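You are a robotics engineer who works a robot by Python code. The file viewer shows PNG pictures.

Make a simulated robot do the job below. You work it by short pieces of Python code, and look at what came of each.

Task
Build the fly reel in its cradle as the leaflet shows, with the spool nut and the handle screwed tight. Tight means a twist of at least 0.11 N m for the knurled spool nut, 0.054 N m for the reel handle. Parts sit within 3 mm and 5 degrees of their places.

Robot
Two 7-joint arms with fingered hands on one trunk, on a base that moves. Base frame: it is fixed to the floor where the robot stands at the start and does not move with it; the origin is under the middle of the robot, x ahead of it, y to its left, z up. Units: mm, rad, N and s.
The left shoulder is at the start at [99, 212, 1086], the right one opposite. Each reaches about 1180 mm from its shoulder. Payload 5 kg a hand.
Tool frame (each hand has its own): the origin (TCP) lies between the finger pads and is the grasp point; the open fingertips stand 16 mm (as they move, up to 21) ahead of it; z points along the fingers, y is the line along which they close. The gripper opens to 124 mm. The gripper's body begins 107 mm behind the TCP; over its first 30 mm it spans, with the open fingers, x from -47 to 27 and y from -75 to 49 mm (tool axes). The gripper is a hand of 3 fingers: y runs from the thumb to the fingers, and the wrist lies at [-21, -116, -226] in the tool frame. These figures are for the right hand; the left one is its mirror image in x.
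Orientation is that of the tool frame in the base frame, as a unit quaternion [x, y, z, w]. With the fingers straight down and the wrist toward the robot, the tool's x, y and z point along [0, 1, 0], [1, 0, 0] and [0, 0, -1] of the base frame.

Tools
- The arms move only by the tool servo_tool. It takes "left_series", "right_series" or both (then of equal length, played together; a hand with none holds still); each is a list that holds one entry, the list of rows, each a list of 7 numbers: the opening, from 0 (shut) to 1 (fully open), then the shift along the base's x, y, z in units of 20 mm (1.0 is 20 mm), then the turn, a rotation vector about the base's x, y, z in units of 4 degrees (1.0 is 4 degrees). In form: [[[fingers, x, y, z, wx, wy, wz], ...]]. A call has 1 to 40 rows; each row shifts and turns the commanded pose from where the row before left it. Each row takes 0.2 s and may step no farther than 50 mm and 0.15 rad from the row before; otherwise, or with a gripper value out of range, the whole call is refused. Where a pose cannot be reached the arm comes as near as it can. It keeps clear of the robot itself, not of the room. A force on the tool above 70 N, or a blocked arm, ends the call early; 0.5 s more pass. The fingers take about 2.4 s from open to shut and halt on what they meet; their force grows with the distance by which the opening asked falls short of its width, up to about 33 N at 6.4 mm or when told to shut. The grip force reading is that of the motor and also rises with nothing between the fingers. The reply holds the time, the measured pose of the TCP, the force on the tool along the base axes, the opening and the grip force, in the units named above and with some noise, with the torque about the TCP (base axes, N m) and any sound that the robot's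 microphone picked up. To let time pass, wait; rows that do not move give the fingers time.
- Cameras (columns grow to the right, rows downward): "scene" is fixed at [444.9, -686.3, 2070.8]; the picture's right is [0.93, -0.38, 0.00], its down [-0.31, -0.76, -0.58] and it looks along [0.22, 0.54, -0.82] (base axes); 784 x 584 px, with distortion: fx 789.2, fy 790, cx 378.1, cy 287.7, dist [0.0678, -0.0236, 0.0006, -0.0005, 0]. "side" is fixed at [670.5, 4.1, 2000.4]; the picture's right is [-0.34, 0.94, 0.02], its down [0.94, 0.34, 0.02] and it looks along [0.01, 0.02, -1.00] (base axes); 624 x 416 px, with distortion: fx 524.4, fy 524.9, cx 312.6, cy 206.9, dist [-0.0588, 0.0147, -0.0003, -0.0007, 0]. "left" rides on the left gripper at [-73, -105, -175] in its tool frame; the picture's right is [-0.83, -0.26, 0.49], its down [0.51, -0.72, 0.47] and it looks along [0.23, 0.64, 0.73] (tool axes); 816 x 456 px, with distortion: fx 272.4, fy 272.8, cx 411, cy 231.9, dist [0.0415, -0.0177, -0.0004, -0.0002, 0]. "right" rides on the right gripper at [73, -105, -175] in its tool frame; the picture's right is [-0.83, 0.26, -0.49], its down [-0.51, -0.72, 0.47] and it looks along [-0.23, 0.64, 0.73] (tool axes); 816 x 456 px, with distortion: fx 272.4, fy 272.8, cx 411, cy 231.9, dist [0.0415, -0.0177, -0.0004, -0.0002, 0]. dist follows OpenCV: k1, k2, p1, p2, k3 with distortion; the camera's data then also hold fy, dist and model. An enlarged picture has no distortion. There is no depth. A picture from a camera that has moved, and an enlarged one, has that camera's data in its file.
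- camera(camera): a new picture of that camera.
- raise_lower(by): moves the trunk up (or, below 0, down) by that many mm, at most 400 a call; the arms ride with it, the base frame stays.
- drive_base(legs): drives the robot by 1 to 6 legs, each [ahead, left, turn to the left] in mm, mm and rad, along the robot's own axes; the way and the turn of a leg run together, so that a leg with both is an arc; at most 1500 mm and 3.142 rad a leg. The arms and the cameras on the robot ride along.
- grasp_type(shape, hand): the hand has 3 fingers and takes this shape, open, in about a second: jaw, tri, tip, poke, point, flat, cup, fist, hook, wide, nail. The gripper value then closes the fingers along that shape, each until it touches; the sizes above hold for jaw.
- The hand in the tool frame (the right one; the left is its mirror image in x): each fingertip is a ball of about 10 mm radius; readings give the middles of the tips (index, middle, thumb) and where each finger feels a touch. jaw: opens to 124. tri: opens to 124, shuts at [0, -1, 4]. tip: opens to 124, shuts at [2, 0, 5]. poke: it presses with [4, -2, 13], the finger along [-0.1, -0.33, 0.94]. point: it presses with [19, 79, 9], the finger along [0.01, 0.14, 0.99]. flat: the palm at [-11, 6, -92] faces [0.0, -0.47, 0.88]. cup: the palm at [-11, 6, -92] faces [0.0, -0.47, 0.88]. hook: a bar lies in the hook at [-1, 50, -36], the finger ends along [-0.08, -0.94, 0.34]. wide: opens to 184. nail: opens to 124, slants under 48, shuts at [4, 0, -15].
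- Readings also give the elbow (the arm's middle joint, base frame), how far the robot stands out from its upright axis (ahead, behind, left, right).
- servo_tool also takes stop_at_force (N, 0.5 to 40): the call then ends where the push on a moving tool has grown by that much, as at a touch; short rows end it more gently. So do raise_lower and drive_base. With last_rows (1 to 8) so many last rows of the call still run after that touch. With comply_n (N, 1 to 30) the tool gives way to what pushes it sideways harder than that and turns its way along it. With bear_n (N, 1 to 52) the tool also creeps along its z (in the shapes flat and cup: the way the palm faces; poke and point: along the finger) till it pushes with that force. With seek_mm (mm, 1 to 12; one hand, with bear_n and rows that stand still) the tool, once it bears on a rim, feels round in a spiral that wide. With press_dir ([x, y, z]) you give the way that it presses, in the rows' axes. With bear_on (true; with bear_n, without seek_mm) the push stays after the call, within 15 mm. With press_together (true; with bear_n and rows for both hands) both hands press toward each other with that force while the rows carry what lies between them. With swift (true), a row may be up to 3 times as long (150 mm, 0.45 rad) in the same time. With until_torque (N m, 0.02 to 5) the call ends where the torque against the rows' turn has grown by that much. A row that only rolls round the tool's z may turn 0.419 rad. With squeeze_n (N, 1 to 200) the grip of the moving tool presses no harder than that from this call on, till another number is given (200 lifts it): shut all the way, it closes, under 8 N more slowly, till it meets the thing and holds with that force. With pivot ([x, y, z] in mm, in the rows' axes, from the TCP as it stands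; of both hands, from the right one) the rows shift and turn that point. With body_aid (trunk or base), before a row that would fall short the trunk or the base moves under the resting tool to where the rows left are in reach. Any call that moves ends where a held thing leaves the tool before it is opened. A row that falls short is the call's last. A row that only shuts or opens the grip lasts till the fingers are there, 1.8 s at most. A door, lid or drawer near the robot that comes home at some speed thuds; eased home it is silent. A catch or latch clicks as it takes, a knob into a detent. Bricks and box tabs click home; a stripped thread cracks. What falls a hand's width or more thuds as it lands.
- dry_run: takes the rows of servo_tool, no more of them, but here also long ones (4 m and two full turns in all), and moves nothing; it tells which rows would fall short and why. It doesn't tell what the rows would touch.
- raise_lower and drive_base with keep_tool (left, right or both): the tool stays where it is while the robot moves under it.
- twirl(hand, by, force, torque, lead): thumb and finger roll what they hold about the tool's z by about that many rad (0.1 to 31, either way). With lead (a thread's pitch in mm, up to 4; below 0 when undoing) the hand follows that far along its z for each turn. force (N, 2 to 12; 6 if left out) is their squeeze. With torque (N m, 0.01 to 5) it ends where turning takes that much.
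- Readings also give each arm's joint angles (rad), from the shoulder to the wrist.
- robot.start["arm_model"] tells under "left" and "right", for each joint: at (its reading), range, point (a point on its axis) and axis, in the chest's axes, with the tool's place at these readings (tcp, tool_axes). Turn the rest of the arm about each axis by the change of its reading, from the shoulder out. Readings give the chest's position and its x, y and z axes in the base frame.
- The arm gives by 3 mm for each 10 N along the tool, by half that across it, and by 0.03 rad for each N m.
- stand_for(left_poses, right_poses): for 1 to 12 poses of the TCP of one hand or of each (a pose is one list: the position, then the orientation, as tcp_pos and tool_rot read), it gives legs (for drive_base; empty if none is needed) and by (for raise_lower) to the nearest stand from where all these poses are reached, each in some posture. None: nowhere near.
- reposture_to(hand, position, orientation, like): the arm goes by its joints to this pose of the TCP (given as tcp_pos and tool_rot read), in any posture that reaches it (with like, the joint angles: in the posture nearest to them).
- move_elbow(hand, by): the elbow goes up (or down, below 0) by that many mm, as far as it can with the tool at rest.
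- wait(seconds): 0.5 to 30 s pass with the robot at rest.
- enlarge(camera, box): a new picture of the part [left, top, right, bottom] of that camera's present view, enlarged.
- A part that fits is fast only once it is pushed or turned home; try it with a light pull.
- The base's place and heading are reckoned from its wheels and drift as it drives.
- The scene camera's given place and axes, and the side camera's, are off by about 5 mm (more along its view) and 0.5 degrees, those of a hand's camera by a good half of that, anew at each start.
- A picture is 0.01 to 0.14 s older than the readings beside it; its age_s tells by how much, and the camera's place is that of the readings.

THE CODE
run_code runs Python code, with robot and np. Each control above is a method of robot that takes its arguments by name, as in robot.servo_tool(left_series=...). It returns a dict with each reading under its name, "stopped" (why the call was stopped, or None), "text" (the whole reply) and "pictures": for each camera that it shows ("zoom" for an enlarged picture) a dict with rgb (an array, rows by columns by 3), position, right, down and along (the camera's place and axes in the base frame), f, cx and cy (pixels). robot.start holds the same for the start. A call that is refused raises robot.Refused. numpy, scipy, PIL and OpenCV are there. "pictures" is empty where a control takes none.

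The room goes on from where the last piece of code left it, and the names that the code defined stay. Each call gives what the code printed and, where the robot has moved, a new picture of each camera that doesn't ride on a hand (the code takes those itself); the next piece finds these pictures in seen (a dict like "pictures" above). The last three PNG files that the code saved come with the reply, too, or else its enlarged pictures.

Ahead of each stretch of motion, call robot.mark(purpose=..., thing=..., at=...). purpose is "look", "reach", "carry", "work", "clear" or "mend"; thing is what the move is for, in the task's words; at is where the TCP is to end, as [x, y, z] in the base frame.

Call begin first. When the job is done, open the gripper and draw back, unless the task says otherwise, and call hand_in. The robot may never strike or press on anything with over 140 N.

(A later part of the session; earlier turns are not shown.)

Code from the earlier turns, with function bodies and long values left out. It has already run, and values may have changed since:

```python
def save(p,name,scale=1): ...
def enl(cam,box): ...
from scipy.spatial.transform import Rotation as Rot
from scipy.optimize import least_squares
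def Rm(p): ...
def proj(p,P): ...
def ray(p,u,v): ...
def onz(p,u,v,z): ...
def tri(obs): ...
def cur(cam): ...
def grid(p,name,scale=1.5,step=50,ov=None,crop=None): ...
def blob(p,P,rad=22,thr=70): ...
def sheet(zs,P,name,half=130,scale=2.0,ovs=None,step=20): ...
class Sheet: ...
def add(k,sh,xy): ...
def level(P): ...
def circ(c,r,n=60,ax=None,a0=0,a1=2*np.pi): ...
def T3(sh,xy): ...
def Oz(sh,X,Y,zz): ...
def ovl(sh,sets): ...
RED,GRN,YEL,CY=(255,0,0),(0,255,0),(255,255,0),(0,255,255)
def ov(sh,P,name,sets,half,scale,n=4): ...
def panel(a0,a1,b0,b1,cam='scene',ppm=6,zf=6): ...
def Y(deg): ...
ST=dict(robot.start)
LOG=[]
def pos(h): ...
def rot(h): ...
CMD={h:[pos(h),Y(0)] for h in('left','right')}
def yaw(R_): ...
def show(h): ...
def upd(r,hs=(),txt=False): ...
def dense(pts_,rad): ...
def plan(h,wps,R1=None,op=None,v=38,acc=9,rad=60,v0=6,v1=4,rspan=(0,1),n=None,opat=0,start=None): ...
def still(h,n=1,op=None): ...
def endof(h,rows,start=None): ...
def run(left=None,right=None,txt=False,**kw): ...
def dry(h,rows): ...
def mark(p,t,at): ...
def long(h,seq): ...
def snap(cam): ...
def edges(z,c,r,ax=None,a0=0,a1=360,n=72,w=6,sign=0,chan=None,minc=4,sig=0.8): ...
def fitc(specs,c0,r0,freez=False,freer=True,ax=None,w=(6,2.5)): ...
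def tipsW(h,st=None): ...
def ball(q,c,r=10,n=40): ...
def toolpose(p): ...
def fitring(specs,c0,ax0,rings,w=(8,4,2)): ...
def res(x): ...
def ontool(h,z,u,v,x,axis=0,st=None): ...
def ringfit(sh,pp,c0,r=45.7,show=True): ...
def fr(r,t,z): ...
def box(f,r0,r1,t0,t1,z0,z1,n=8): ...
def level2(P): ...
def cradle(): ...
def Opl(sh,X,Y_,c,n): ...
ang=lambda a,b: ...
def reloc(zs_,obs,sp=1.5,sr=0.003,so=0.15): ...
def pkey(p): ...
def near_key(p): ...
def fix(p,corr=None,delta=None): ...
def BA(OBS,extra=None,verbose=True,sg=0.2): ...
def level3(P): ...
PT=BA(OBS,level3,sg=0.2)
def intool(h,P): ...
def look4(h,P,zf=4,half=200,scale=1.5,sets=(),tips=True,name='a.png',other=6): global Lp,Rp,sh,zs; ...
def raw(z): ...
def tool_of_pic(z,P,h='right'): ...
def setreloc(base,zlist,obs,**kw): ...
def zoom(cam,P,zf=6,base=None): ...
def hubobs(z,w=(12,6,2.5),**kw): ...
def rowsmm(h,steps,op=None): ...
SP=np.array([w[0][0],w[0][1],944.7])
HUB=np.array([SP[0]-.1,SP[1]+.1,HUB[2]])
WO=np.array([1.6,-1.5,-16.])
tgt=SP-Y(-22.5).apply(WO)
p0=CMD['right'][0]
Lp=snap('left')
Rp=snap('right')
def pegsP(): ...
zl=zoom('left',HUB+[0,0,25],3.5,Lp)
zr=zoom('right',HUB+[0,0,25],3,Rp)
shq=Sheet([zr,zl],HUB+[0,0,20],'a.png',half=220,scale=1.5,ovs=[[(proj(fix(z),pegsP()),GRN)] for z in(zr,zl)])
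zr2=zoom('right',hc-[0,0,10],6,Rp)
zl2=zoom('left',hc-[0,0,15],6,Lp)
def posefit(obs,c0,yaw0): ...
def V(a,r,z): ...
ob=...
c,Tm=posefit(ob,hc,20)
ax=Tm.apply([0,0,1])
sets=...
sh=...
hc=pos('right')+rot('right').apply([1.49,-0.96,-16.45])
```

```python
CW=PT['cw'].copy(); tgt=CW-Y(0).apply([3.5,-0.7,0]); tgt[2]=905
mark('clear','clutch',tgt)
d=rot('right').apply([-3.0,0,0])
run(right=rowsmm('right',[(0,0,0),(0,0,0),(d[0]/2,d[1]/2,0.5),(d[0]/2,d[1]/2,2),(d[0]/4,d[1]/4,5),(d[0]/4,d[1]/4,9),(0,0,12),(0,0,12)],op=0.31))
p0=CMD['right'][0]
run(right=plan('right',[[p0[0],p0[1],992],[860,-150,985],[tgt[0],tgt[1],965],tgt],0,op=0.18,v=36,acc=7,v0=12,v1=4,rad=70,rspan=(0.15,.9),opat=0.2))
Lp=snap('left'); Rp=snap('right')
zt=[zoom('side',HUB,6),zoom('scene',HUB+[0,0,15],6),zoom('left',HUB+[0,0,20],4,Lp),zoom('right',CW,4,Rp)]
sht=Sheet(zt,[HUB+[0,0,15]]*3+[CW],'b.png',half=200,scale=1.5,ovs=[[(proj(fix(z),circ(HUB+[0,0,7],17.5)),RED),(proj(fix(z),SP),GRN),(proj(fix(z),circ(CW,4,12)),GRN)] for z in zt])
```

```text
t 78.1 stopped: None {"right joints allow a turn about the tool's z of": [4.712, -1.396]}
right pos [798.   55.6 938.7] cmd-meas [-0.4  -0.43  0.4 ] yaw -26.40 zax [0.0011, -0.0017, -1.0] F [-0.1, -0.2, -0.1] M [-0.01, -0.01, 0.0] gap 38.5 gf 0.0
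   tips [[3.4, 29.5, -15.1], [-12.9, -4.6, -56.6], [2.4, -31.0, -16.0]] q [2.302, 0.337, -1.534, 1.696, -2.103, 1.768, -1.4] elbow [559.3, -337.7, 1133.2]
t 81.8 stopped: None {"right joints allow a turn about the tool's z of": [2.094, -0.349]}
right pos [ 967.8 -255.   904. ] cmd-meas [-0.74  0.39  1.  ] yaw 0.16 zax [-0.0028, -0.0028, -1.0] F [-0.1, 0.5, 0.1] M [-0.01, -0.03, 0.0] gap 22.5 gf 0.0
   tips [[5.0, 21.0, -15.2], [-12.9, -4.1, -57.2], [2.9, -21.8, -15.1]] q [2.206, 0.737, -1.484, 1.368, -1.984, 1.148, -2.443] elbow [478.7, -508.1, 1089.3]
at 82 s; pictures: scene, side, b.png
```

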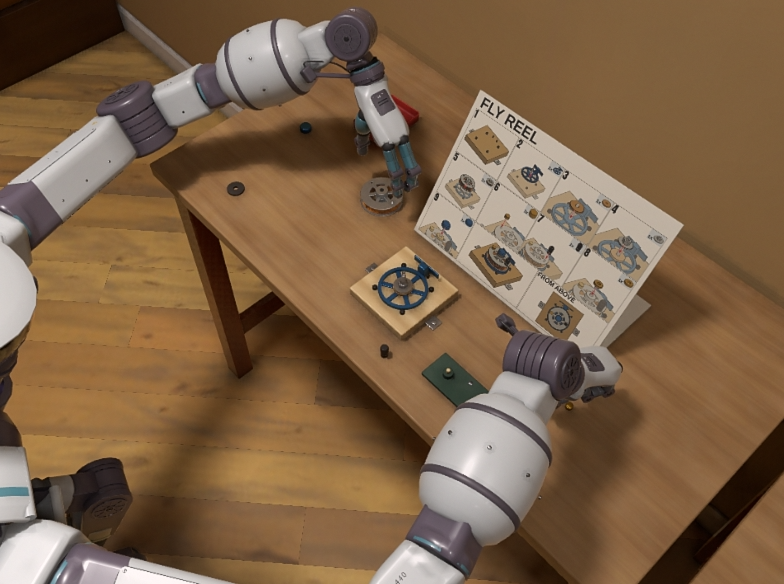

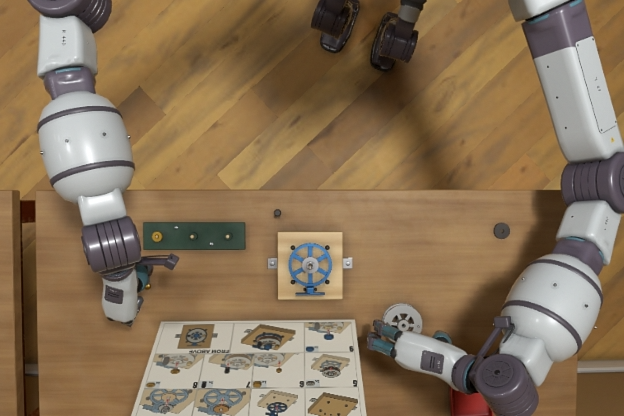

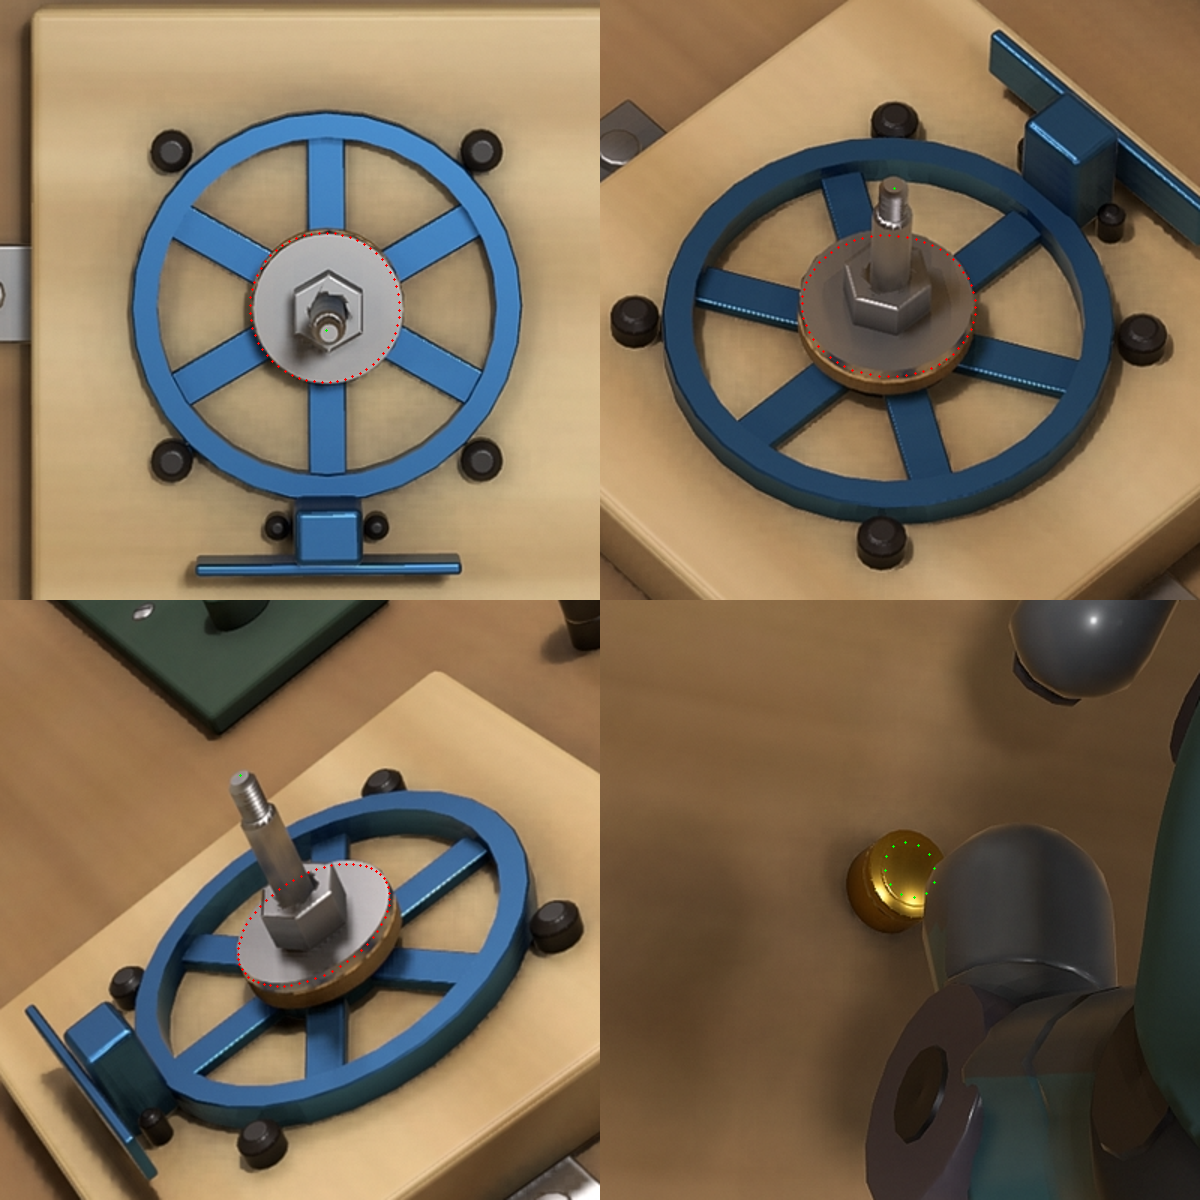

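```python
w=T3(sht,[(329,333),(893,187),(238,778)]); print(w); SP=np.array([w[0][0],w[0][1],944.7]); HUB=np.array([SP[0]-.1,SP[1]+.1,HUB[2]])
hv=[Oz(sht,*p,912.6) for p in [(329,273),(361,291),(361,328),(297,328),(296,292)]]; print([np.degrees(np.arctan2(*(v-SP)[1::-1])).round(1) for v in hv])
SPL=PT['spool'].copy(); print('stud line',ang(PT['stud'],PT['pin']))
bias=np.array([-1.9,0.2,0])
tgt=SPL-bias-Y(-75.3).apply([0,0.6,0]); tgt[2]=890
mark('reach','spool',tgt)
cmd=tgt+(CMD['left'][0]-pos('left'))*[.5,.5,0]
run(left=plan('left',[cmd+[0,0,45],cmd],op=0.80,v=16,acc=5,v0=6,v1=3,rad=15))
print('spool in tool',intool('left',SPL-bias))
look4('left',SPL-[0,0,15],zf=2.2,other=3,sets=[(circ(SPL-[0,0,9.3],42),RED),(circ(SPL,4.3,20),CY)])
```

```text
(array([800.07,  61.66, 944.69]), array([0.16, 0.35, 0.33]))
[np.float64(-163.0), np.float64(144.4), np.float64(88.1), np.float64(-45.6), np.float64(-106.2)]
stud line 104.4615283917592
t 83.6 stopped: None {"left joints allow a turn about the tool's z of": [1.92, -3.84]}
left pos [857.  294.2 888.9] cmd-meas [-1.89 -1.5   1.1 ] yaw -75.18 zax [0.0022, -0.0017, -1.0] F [-0.4, -0.1, 0.6] M [-0.02, -0.01, -0.01] gap 99.3 gf 0.1
   tips [[-12.3, 59.2, 5.2], [11.2, 60.2, 3.9], [-0.4, -61.5, 4.1]] q [1.866, 0.799, -0.922, 1.304, 1.731, -1.477, -0.881] elbow [439.6, 533.9, 990.8]
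spool in tool [ -1.21   1.62 -12.2 ]
at 84 s; pictures: scene, side, a.png
```

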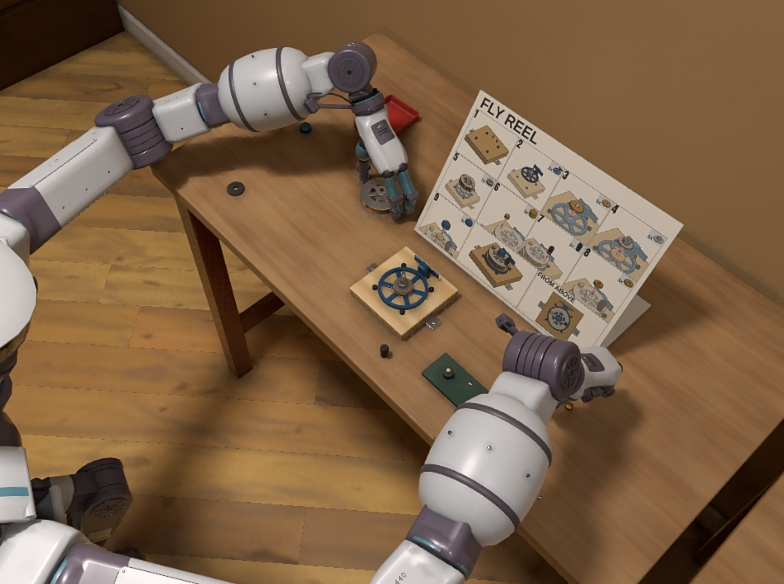

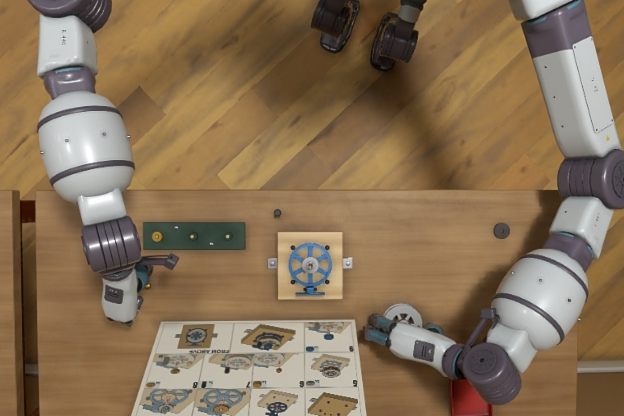

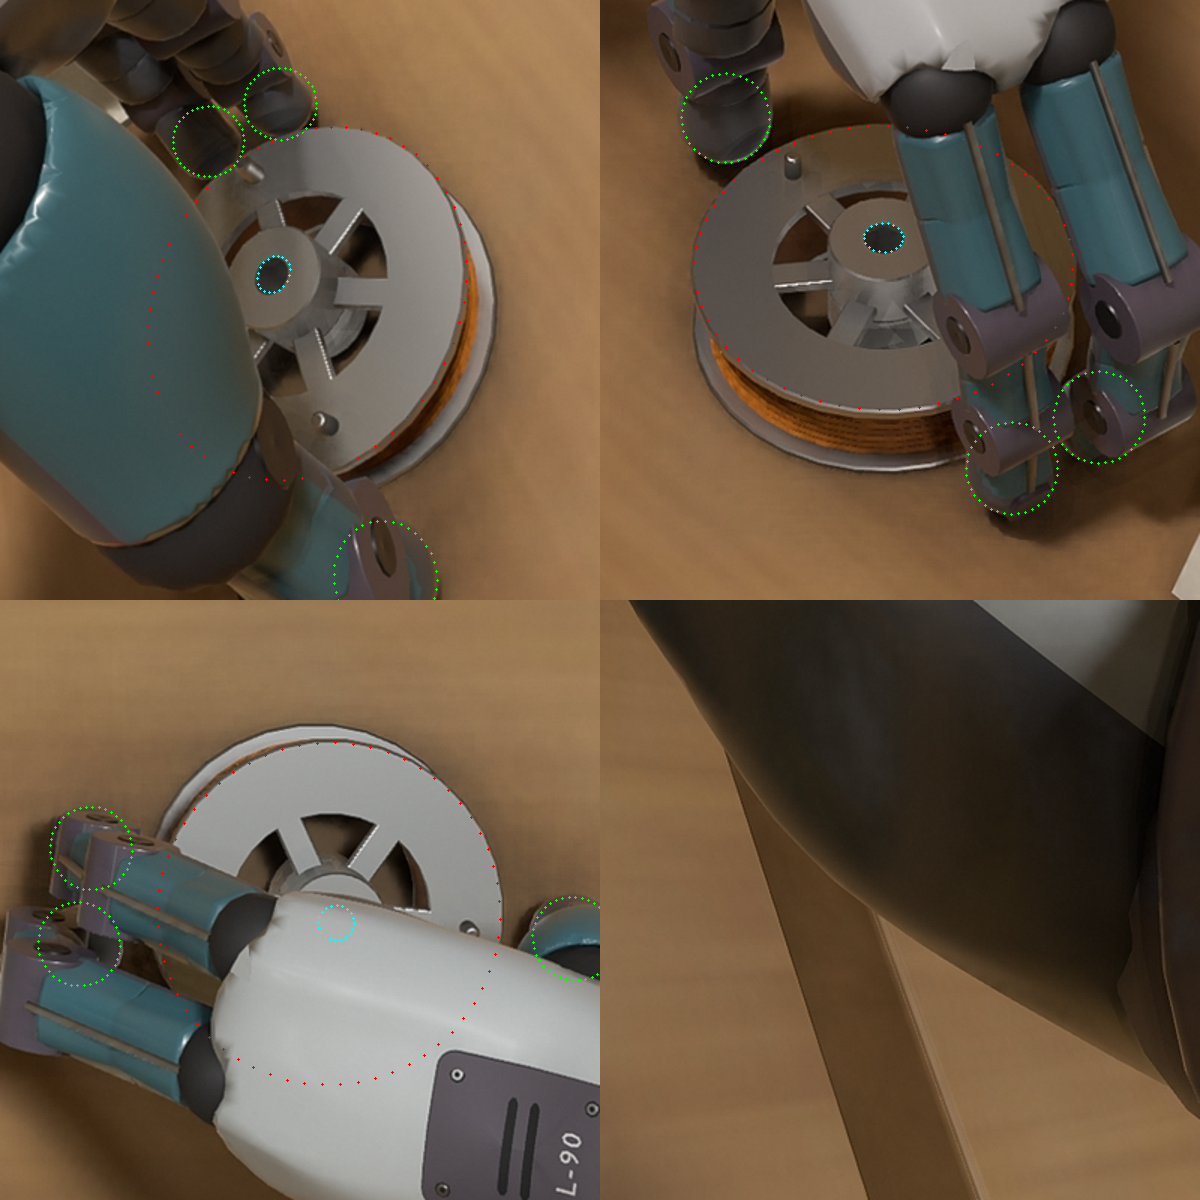

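```python
d=rot('left').apply([-2.3,1.0,0])
run(left=rowsmm('left',[(d[0],d[1],0.3)])+still('left',5,0.0),squeeze_n=7.5)
look4('left',SPL-[0,0,15],zf=2.2,other=3,sets=[(circ(SPL-[0,0,9.3],42),RED),(circ(SPL,4.3,20),CY)])
```

```text
t 85.7 stopped: None {'left_mean force': [-0.08, -0.22, -0.07], 'left_touch': [[-10.7, 43.1, -3.3], [11.5, 41.7, 2.6], [0.4, -41.0, 0.3]], 'right_mean force': [-0.08, 0.06, -0.16], "left joints allow a turn about the tool's z of": [1.92, -3.84]}
left pos [855.3 292.4 889.2] cmd-meas [-2.16 -1.25  1.1 ] yaw -75.18 zax [0.0022, -0.0017, -1.0] F [-0.1, 0.0, -0.6] M [-0.01, -0.01, 0.02] gap 74.7 gf 7.5
   tips [[-12.4, 48.3, 5.0], [12.3, 47.0, 4.7], [0.2, -47.9, 3.8]] q [1.862, 0.801, -0.92, 1.314, 1.731, -1.475, -0.874] elbow [435.8, 536.3, 990.9]
at 86 s; pictures: scene, side, a.png
```

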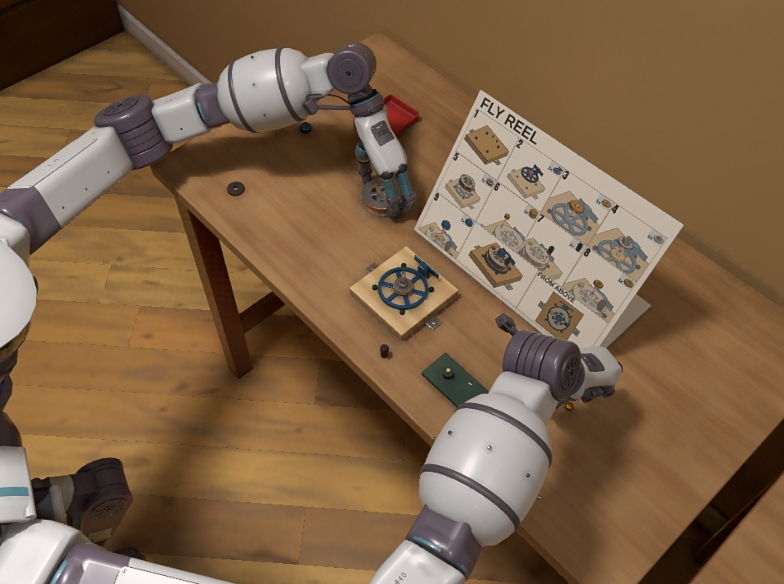

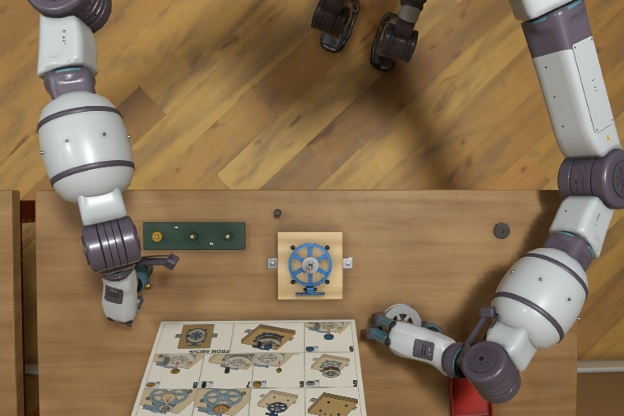

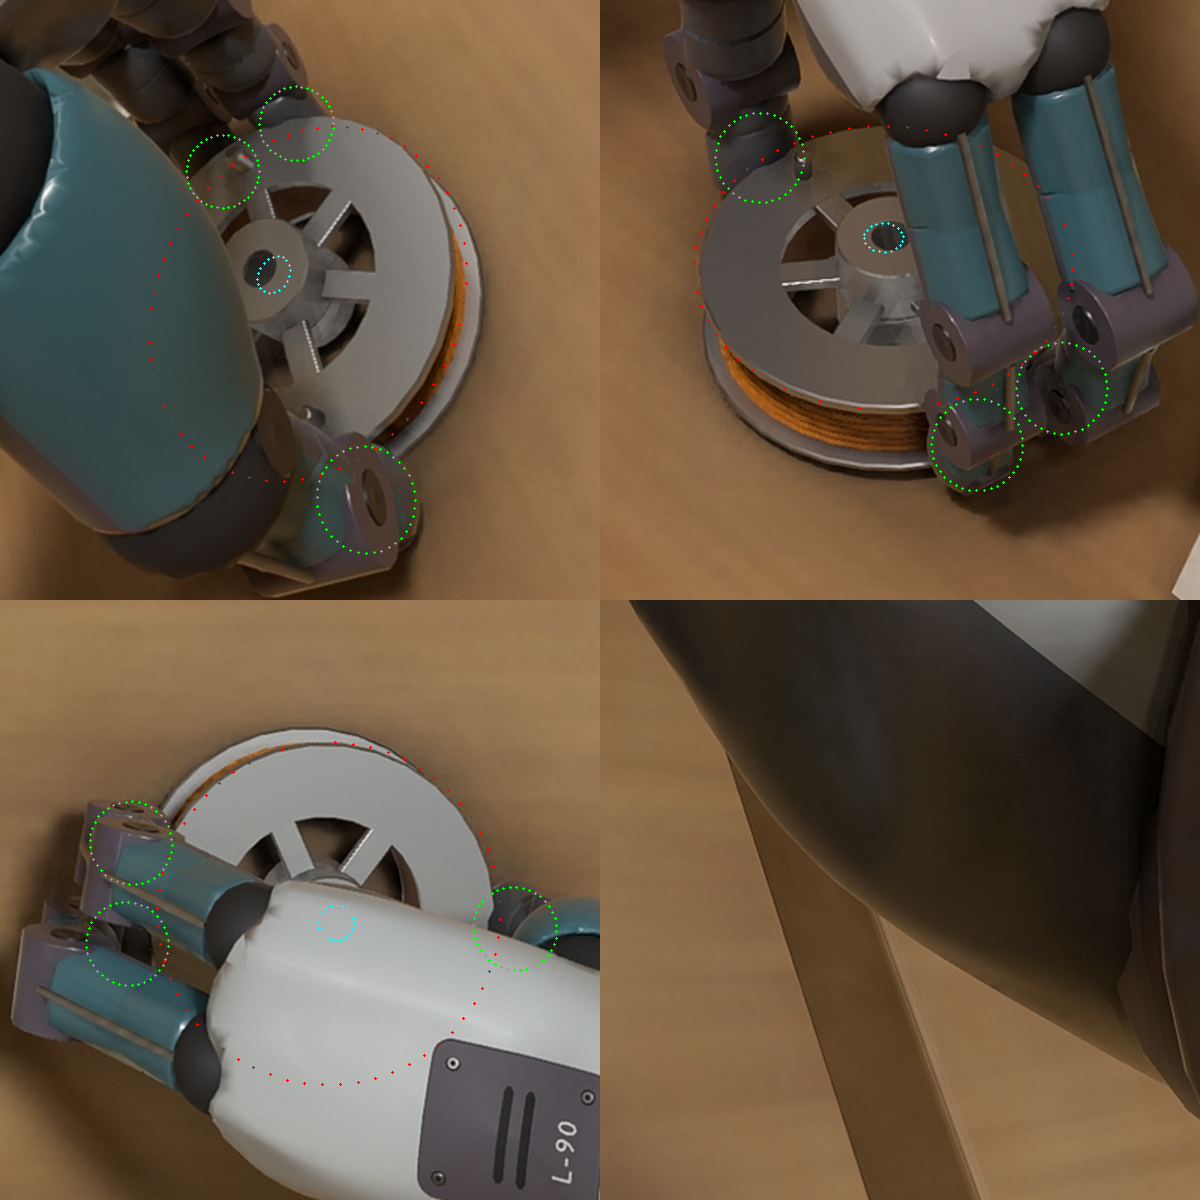

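```python
c0=Oz(sh,260,268,901.1); WS=intool('left',c0); print('hole in tool',WS)
mark('carry','spool',[SP[0],SP[1],920])
p0=CMD['left'][0]
run(left=plan('left',[p0+[0,0,14]],v=7,acc=2,v0=3,v1=7))
assert ST.get('left_finger_gap')>70 and 'left_touch' in LOG[-1]
tgt=SP-Y(-69.8).apply(WS); tgt[2]=968; tgt[:2]+=[-1,-0.7]
p0=CMD['left'][0]
run(left=plan('left',[[p0[0]-8,p0[1]-10,990],[tgt[0],tgt[1]+3,998],tgt],-69.8,v=26,acc=6,v0=8,v1=3,rad=45,rspan=(0.1,0.9)))
hc=pos('left')+rot('left').apply(WS)
Lp=snap('left')
zs=[zoom('left',hc-[0,0,35],1.9,Lp),zoom('scene',hc-[0,0,35],5),zoom('side',hc-[0,0,35],6)]
sh=Sheet(zs,hc-[0,0,35],'a.png',half=200,scale=1.5,ovs=[[(proj(fix(z),pegsP()),GRN),(proj(fix(z),circ(hc-[0,0,9.3],42)),RED),(proj(fix(z),circ(hc,4.3,20)),CY)] for z in zs])
```

```text
hole in tool [  1.95   3.04 -11.89]
t 86.7 stopped: None {'left_touch': [[-11.6, 43.2, -2.7], [11.0, 41.2, 3.5], [1.0, -41.6, -0.2]], "left joints allow a turn about the tool's z of": [1.92, -3.84]}
left pos [853.3 291.9 902.6] cmd-meas [-0.16 -0.75  1.7 ] yaw -75.18 zax [0.0042, -0.0015, -1.0] F [-1.0, 0.8, -0.9] M [0.06, 0.01, -0.01] gap 74.7 gf 7.4
   tips [[-11.9, 47.7, 5.1], [12.3, 47.0, 4.7], [0.2, -47.9, 3.8]] q [1.876, 0.801, -0.913, 1.318, 1.733, -1.491, -0.862] elbow [439.5, 534.6, 995.7]
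t 90.1 stopped: None {'left_touch': [[-10.8, 43.3, -2.4], [10.7, 42.0, 3.8], [0.1, -41.4, 0.0]], "left joints allow a turn about the tool's z of": [2.443, -3.491]}
left pos [797.   63.1 967. ] cmd-meas [-0.82  0.04  1.  ] yaw -69.72 zax [0.002, 0.0004, -1.0] F [-0.2, 0.3, -1.4] M [0.0, -0.01, 0.03] gap 74.6 gf 7.6
   tips [[-11.9, 48.2, 5.5], [11.3, 46.1, 5.3], [-1.5, -48.9, 3.8]] q [1.969, 0.634, -0.997, 1.62, 1.581, -1.389, -0.3] elbow [495.8, 470.8, 1013.1]
at 90 s; pictures: scene, side, a.png
```

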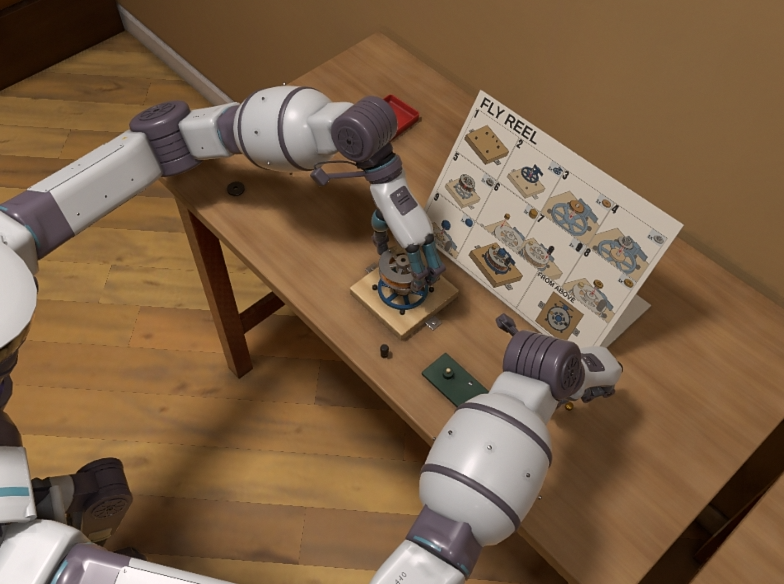

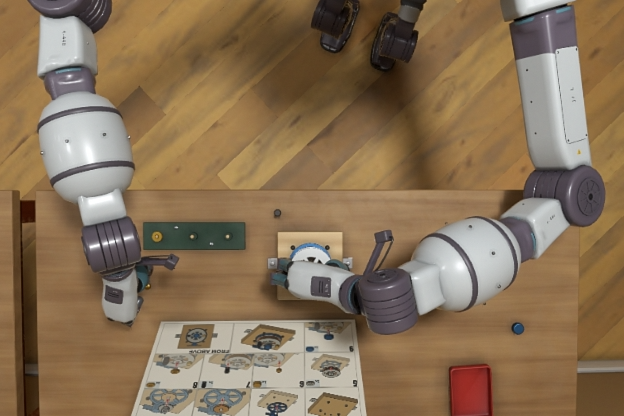

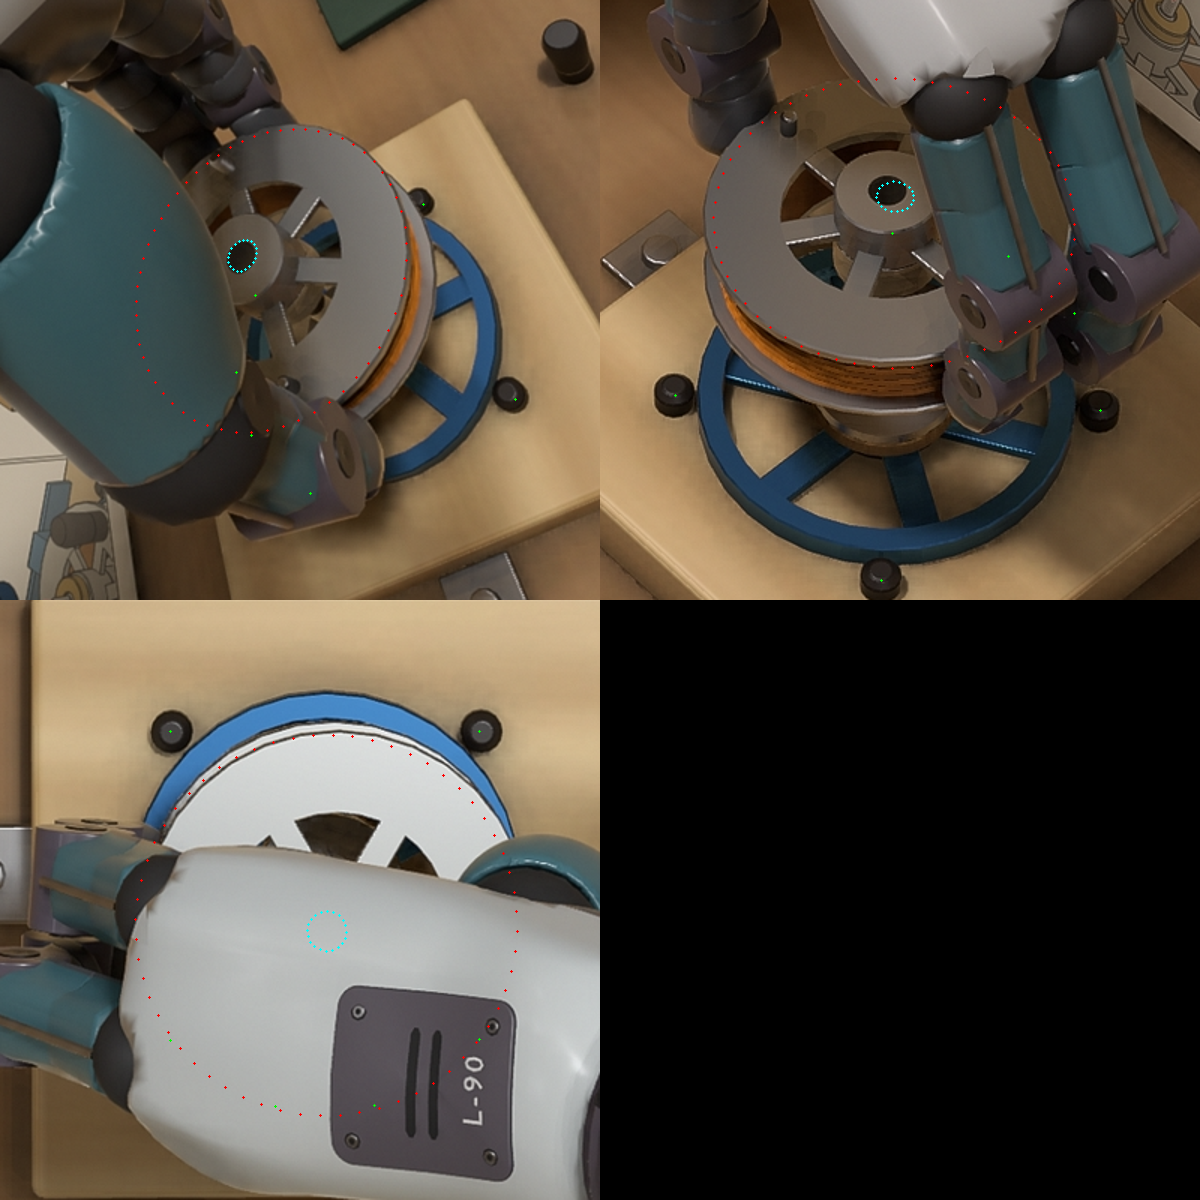

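```python
zl,zsn,zsd=zs
setreloc(Lp,[zl],[(*sh(510,395),PT['pegNL']),(*sh(421,202),PT['pegNR']),(*sh(564,37),PT['handle'])])
w=T3(sh,[(242,256),(888,190)]); print(w,w[0]-SP)
zl2=zoom('left',hc+[-20,0,-15],4,Lp); zsn2=zoom('scene',hc-[0,0,15],6)
spec=[(zl2,42,0,dict(a0=140,a1=265)),(zl2,4.3,9.3,dict(n=36)),(zl2,42,-20.5,dict(a0=140,a1=220,n=40)),(zsn2,42,0,dict(a0=135,a1=255)),(zsn2,4.3,9.3,dict(n=36)),(zsn2,42,-20.5,dict(a0=185,a1=255,n=40)),(zsd,42,0,dict(a0=145,a1=255))]
c,ax,md,n,E=fitring(spec,w[0]-[0,0,9.3],[0,0,1],None,w=(5,3)); print(c,ax.round(4).tolist(),md,n)
print('bore top',c+9.3*ax-SP,'bore bottom',c-10*ax-SP)
A=Opl(sh,789,117,c+6*ax,ax); print('pin dir',ang(c,A), np.linalg.norm((A-c)[:2]))
A=Opl(sh,286,382,c+6*ax,ax); print('pin dir L',ang(c,A)); A=Opl(sh,221,161,c+7.5*ax,ax); print('stud dir L',ang(c,A)+180)
A=Opl(sh,295,819,c,ax);B=Opl(sh,379,820,c,ax); print('window',ang(c,(A+B)/2)-90+360, ang(A,B))
sets=[(circ(c,42,ax=ax),RED),(circ(c+9.3*ax,4.3,20,ax=ax),CY),(circ(c+9.3*ax,11.7,30,ax=ax),CY),(circ(c-20.5*ax,42,ax=ax),YEL),(pegsP(),GRN)]
z3=[zl2,zsn2,zsd]
sh2=Sheet(z3,[hc+[-20,0,-15],hc-[0,0,15],hc-[0,0,35]],'b.png',half=200,scale=1.5,ovs=[[(proj(fix(z),s),col) for s,col in sets] for z in z3])
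```

```text
reloc [-0.19  0.19  0.39] [-1.49  1.68  1.95] [ 0.03 -0.02  0.08  0.26 -0.1  -0.23]
(array([798.95,  62.9 , 979.59]), array([0.1, 0.1])) [-1.11  1.24 34.89]
[798.39  62.86 970.25] [0.0178, -0.0039, 0.9998] 0.173 311
bore top [-1.52  1.17 34.85] bore bottom [-1.86  1.24 15.55]
pin dir 110.44958626008555 32.629492449881546
pin dir L 110.9613319356734
stud dir L 110.50262866887425
window 110.1557990210093 109.23576219362633
at 90 s; pictures: b.png
```

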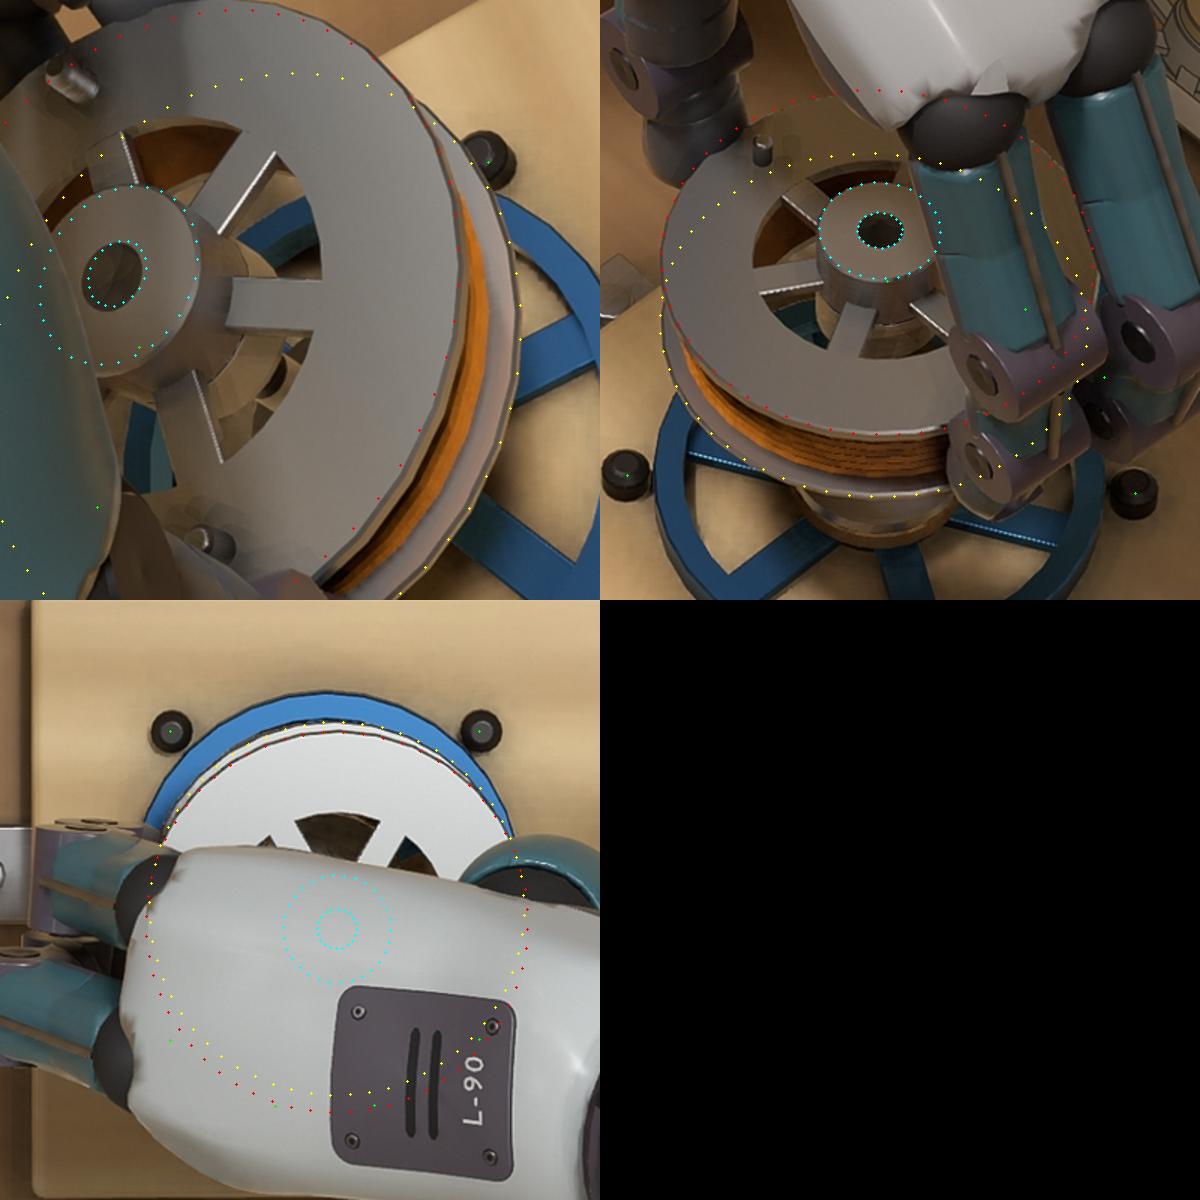

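```python
z0=pos('left')[2]
run(left=rowsmm('left',[(1.2,-0.8,-3,0,-0.4,0),(0.5,-0.4,-5,0,-0.3,0),(0,0,-5)]+[(0,0,-3)]*5+[(0,0,-4)]*3+[(0,0,-2.5)]*3+[(0,0,-1.5)]*2),stop_at_force=4)
print('went',z0-pos('left')[2])
hc=pos('left')+rot('left').apply(WS)
Lp=snap('left')
zs=[zoom('left',hc-[10,0,15],2.2,Lp),zoom('scene',hc-[0,0,15],6),zoom('side',hc-[0,0,15],6)]
sh=Sheet(zs,hc-[0,0,15],'a.png',half=200,scale=1.5,ovs=[[(proj(fix(z),pegsP()),GRN),(proj(fix(z),circ([SP[0],SP[1],922.5],42)),RED),(proj(fix(z),SP),CY)] for z in zs])
```

```text
t 93.6 stopped: None {'left_touch': [[-11.4, 43.7, -3.3], [10.7, 42.1, 3.9], [1.4, -40.9, -0.9]], "left joints allow a turn about the tool's z of": [2.618, -3.316]}
left pos [798.   61.3 917.5] cmd-meas [-0.12  0.64  0.  ] yaw -69.72 zax [0.0151, 0.0068, -0.9999] F [-1.1, 1.4, 1.2] M [0.06, 0.0, 0.0] gap 74.2 gf 7.6
   tips [[-11.9, 48.2, 5.5], [11.9, 46.5, 5.3], [-0.6, -47.9, 3.6]] q [1.901, 0.642, -1.009, 1.642, 1.531, -1.337, -0.321] elbow [486.8, 474.2, 986.3]
went 49.5
at 94 s; pictures: scene, side, a.png
```

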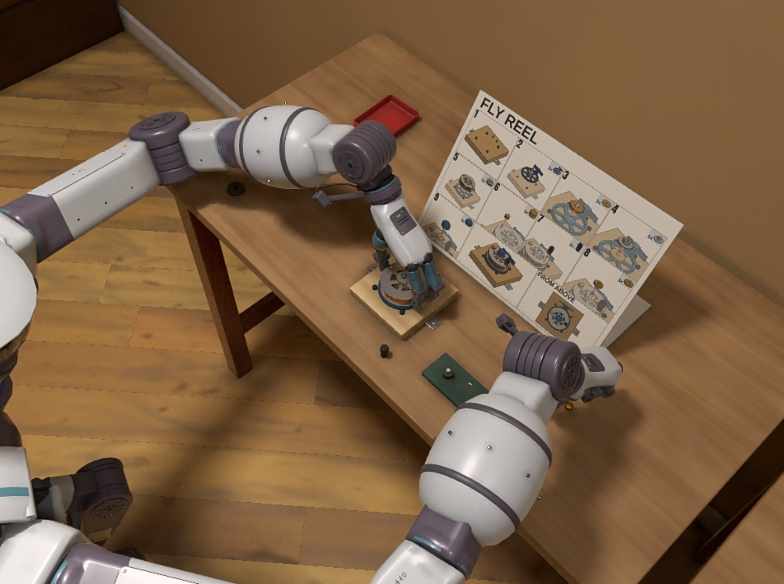

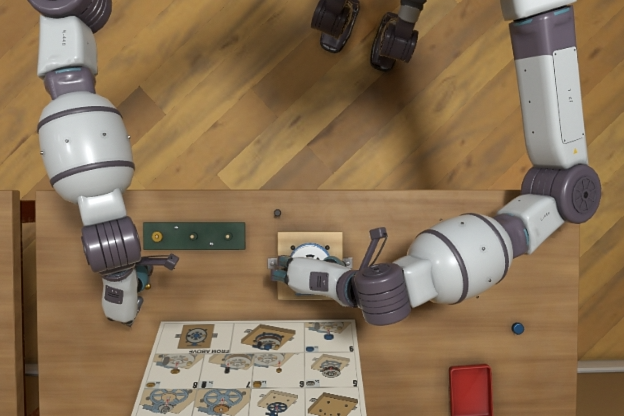

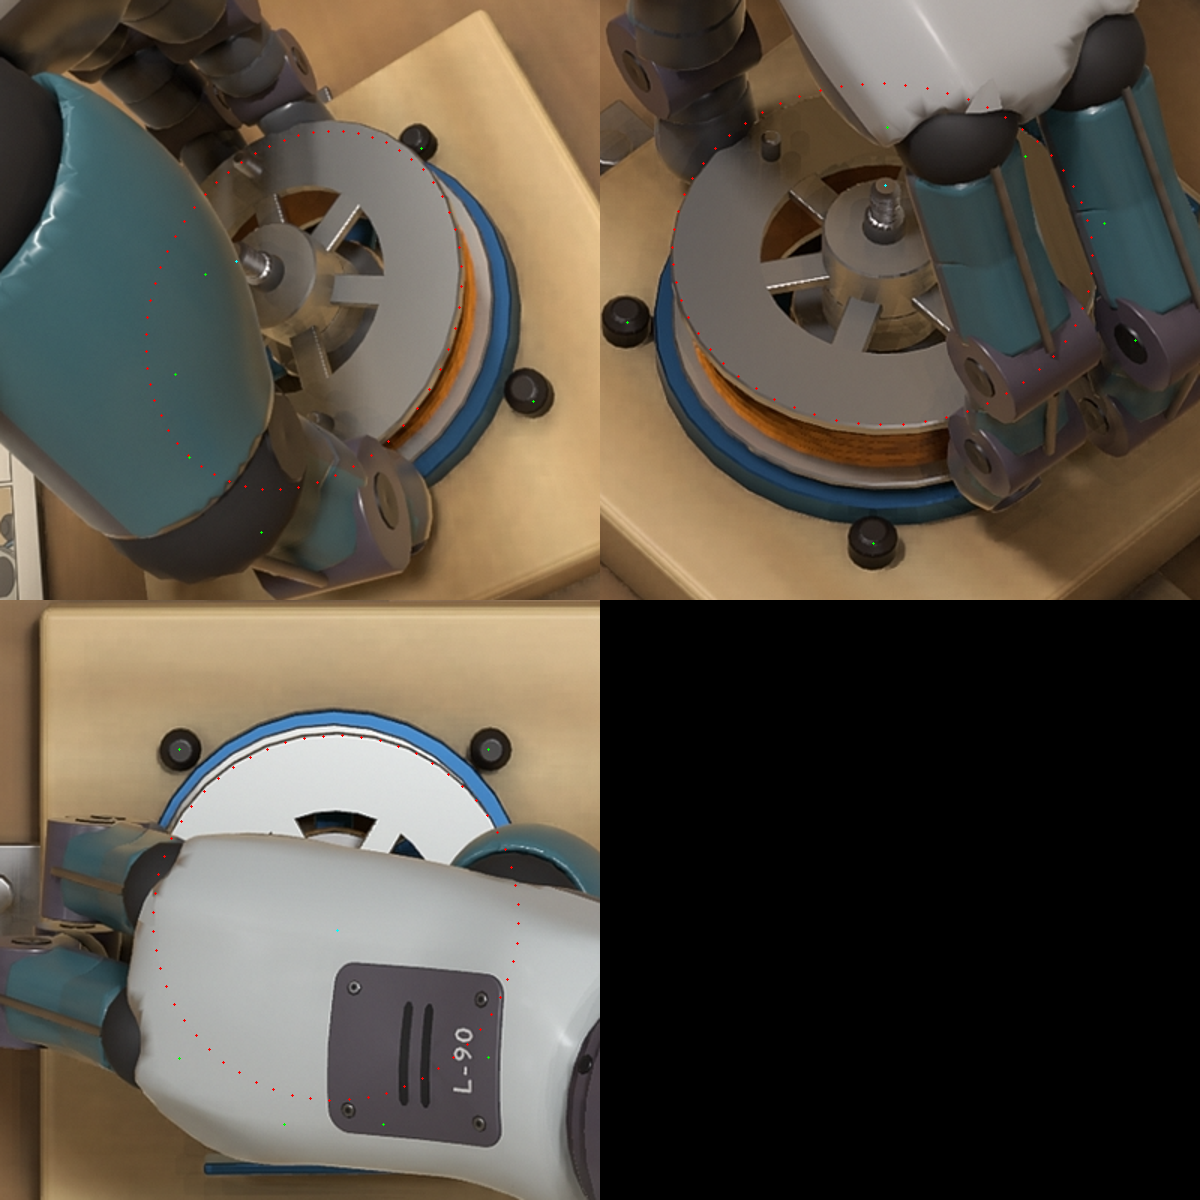

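```python
NUT=PT['nut'].copy(); tgt=NUT-Y(-70).apply([-1.7,0,0]); tgt[2]=965
mark('clear','spool',tgt)
run(left=still('left',1,0.80),squeeze_n=12)
p0=CMD['left'][0]
run(left=plan('left',[[p0[0],p0[1],1010],[tgt[0],tgt[1]-40,1010],tgt],-70,v=40,acc=8,v0=8,v1=6,rad=50,rspan=(0.2,0.9)))
Lp=snap('left'); Rp=snap('right'); save(Lp,'b.png',1.3)
SF=np.array([SP[0],SP[1],922.3])
zt=[zoom('side',SF,6),zoom('scene',SF,6),zoom('left',SF,6,Lp),zoom('left',NUT,5,Lp)]
sht=Sheet(zt,[SF]*3+[NUT],'a.png',half=200,scale=1.5,ovs=[[(proj(fix(z),circ(SF,42)),RED),(proj(fix(z),SP),GRN),(proj(fix(z),pegsP()),GRN),(proj(fix(z),circ(NUT,10,20)),GRN)] for z in zt])
```

```text
t 95.0 stopped: None {'left_mean force': [-0.06, 0.04, -0.02], 'right_mean force': [0.09, -0.29, 0.01], "left joints allow a turn about the tool's z of": [2.618, -3.316]}
left pos [798.1  61.4 917.5] cmd-meas [-0.22  0.54  0.  ] yaw -69.72 zax [0.0151, 0.0068, -0.9999] F [0.3, 0.6, -0.9] M [-0.01, -0.01, 0.04] gap 99.5 gf 0.0
   tips [[-11.7, 59.6, 5.3], [12.8, 59.0, 5.0], [0.2, -61.3, 4.2]] q [1.901, 0.642, -1.009, 1.642, 1.531, -1.337, -0.321] elbow [486.8, 474.2, 986.3]
t 99.3 stopped: None {"left joints allow a turn about the tool's z of": [1.396, -4.189]}
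left pos [782.7 540.7 964.2] cmd-meas [-1.22 -0.84  0.8 ] yaw -69.72 zax [0.0056, 0.003, -1.0] F [-0.7, -0.4, -0.3] M [0.01, 0.0, -0.04] gap 99.7 gf 0.0
   tips [[-11.7, 59.6, 5.3], [12.8, 59.0, 5.0], [0.2, -61.3, 4.2]] q [1.892, 1.065, -0.805, 1.182, 1.829, -1.681, -1.075] elbow [350.5, 616.0, 1035.2]
at 99 s; pictures: scene, side, b.png, a.png
```

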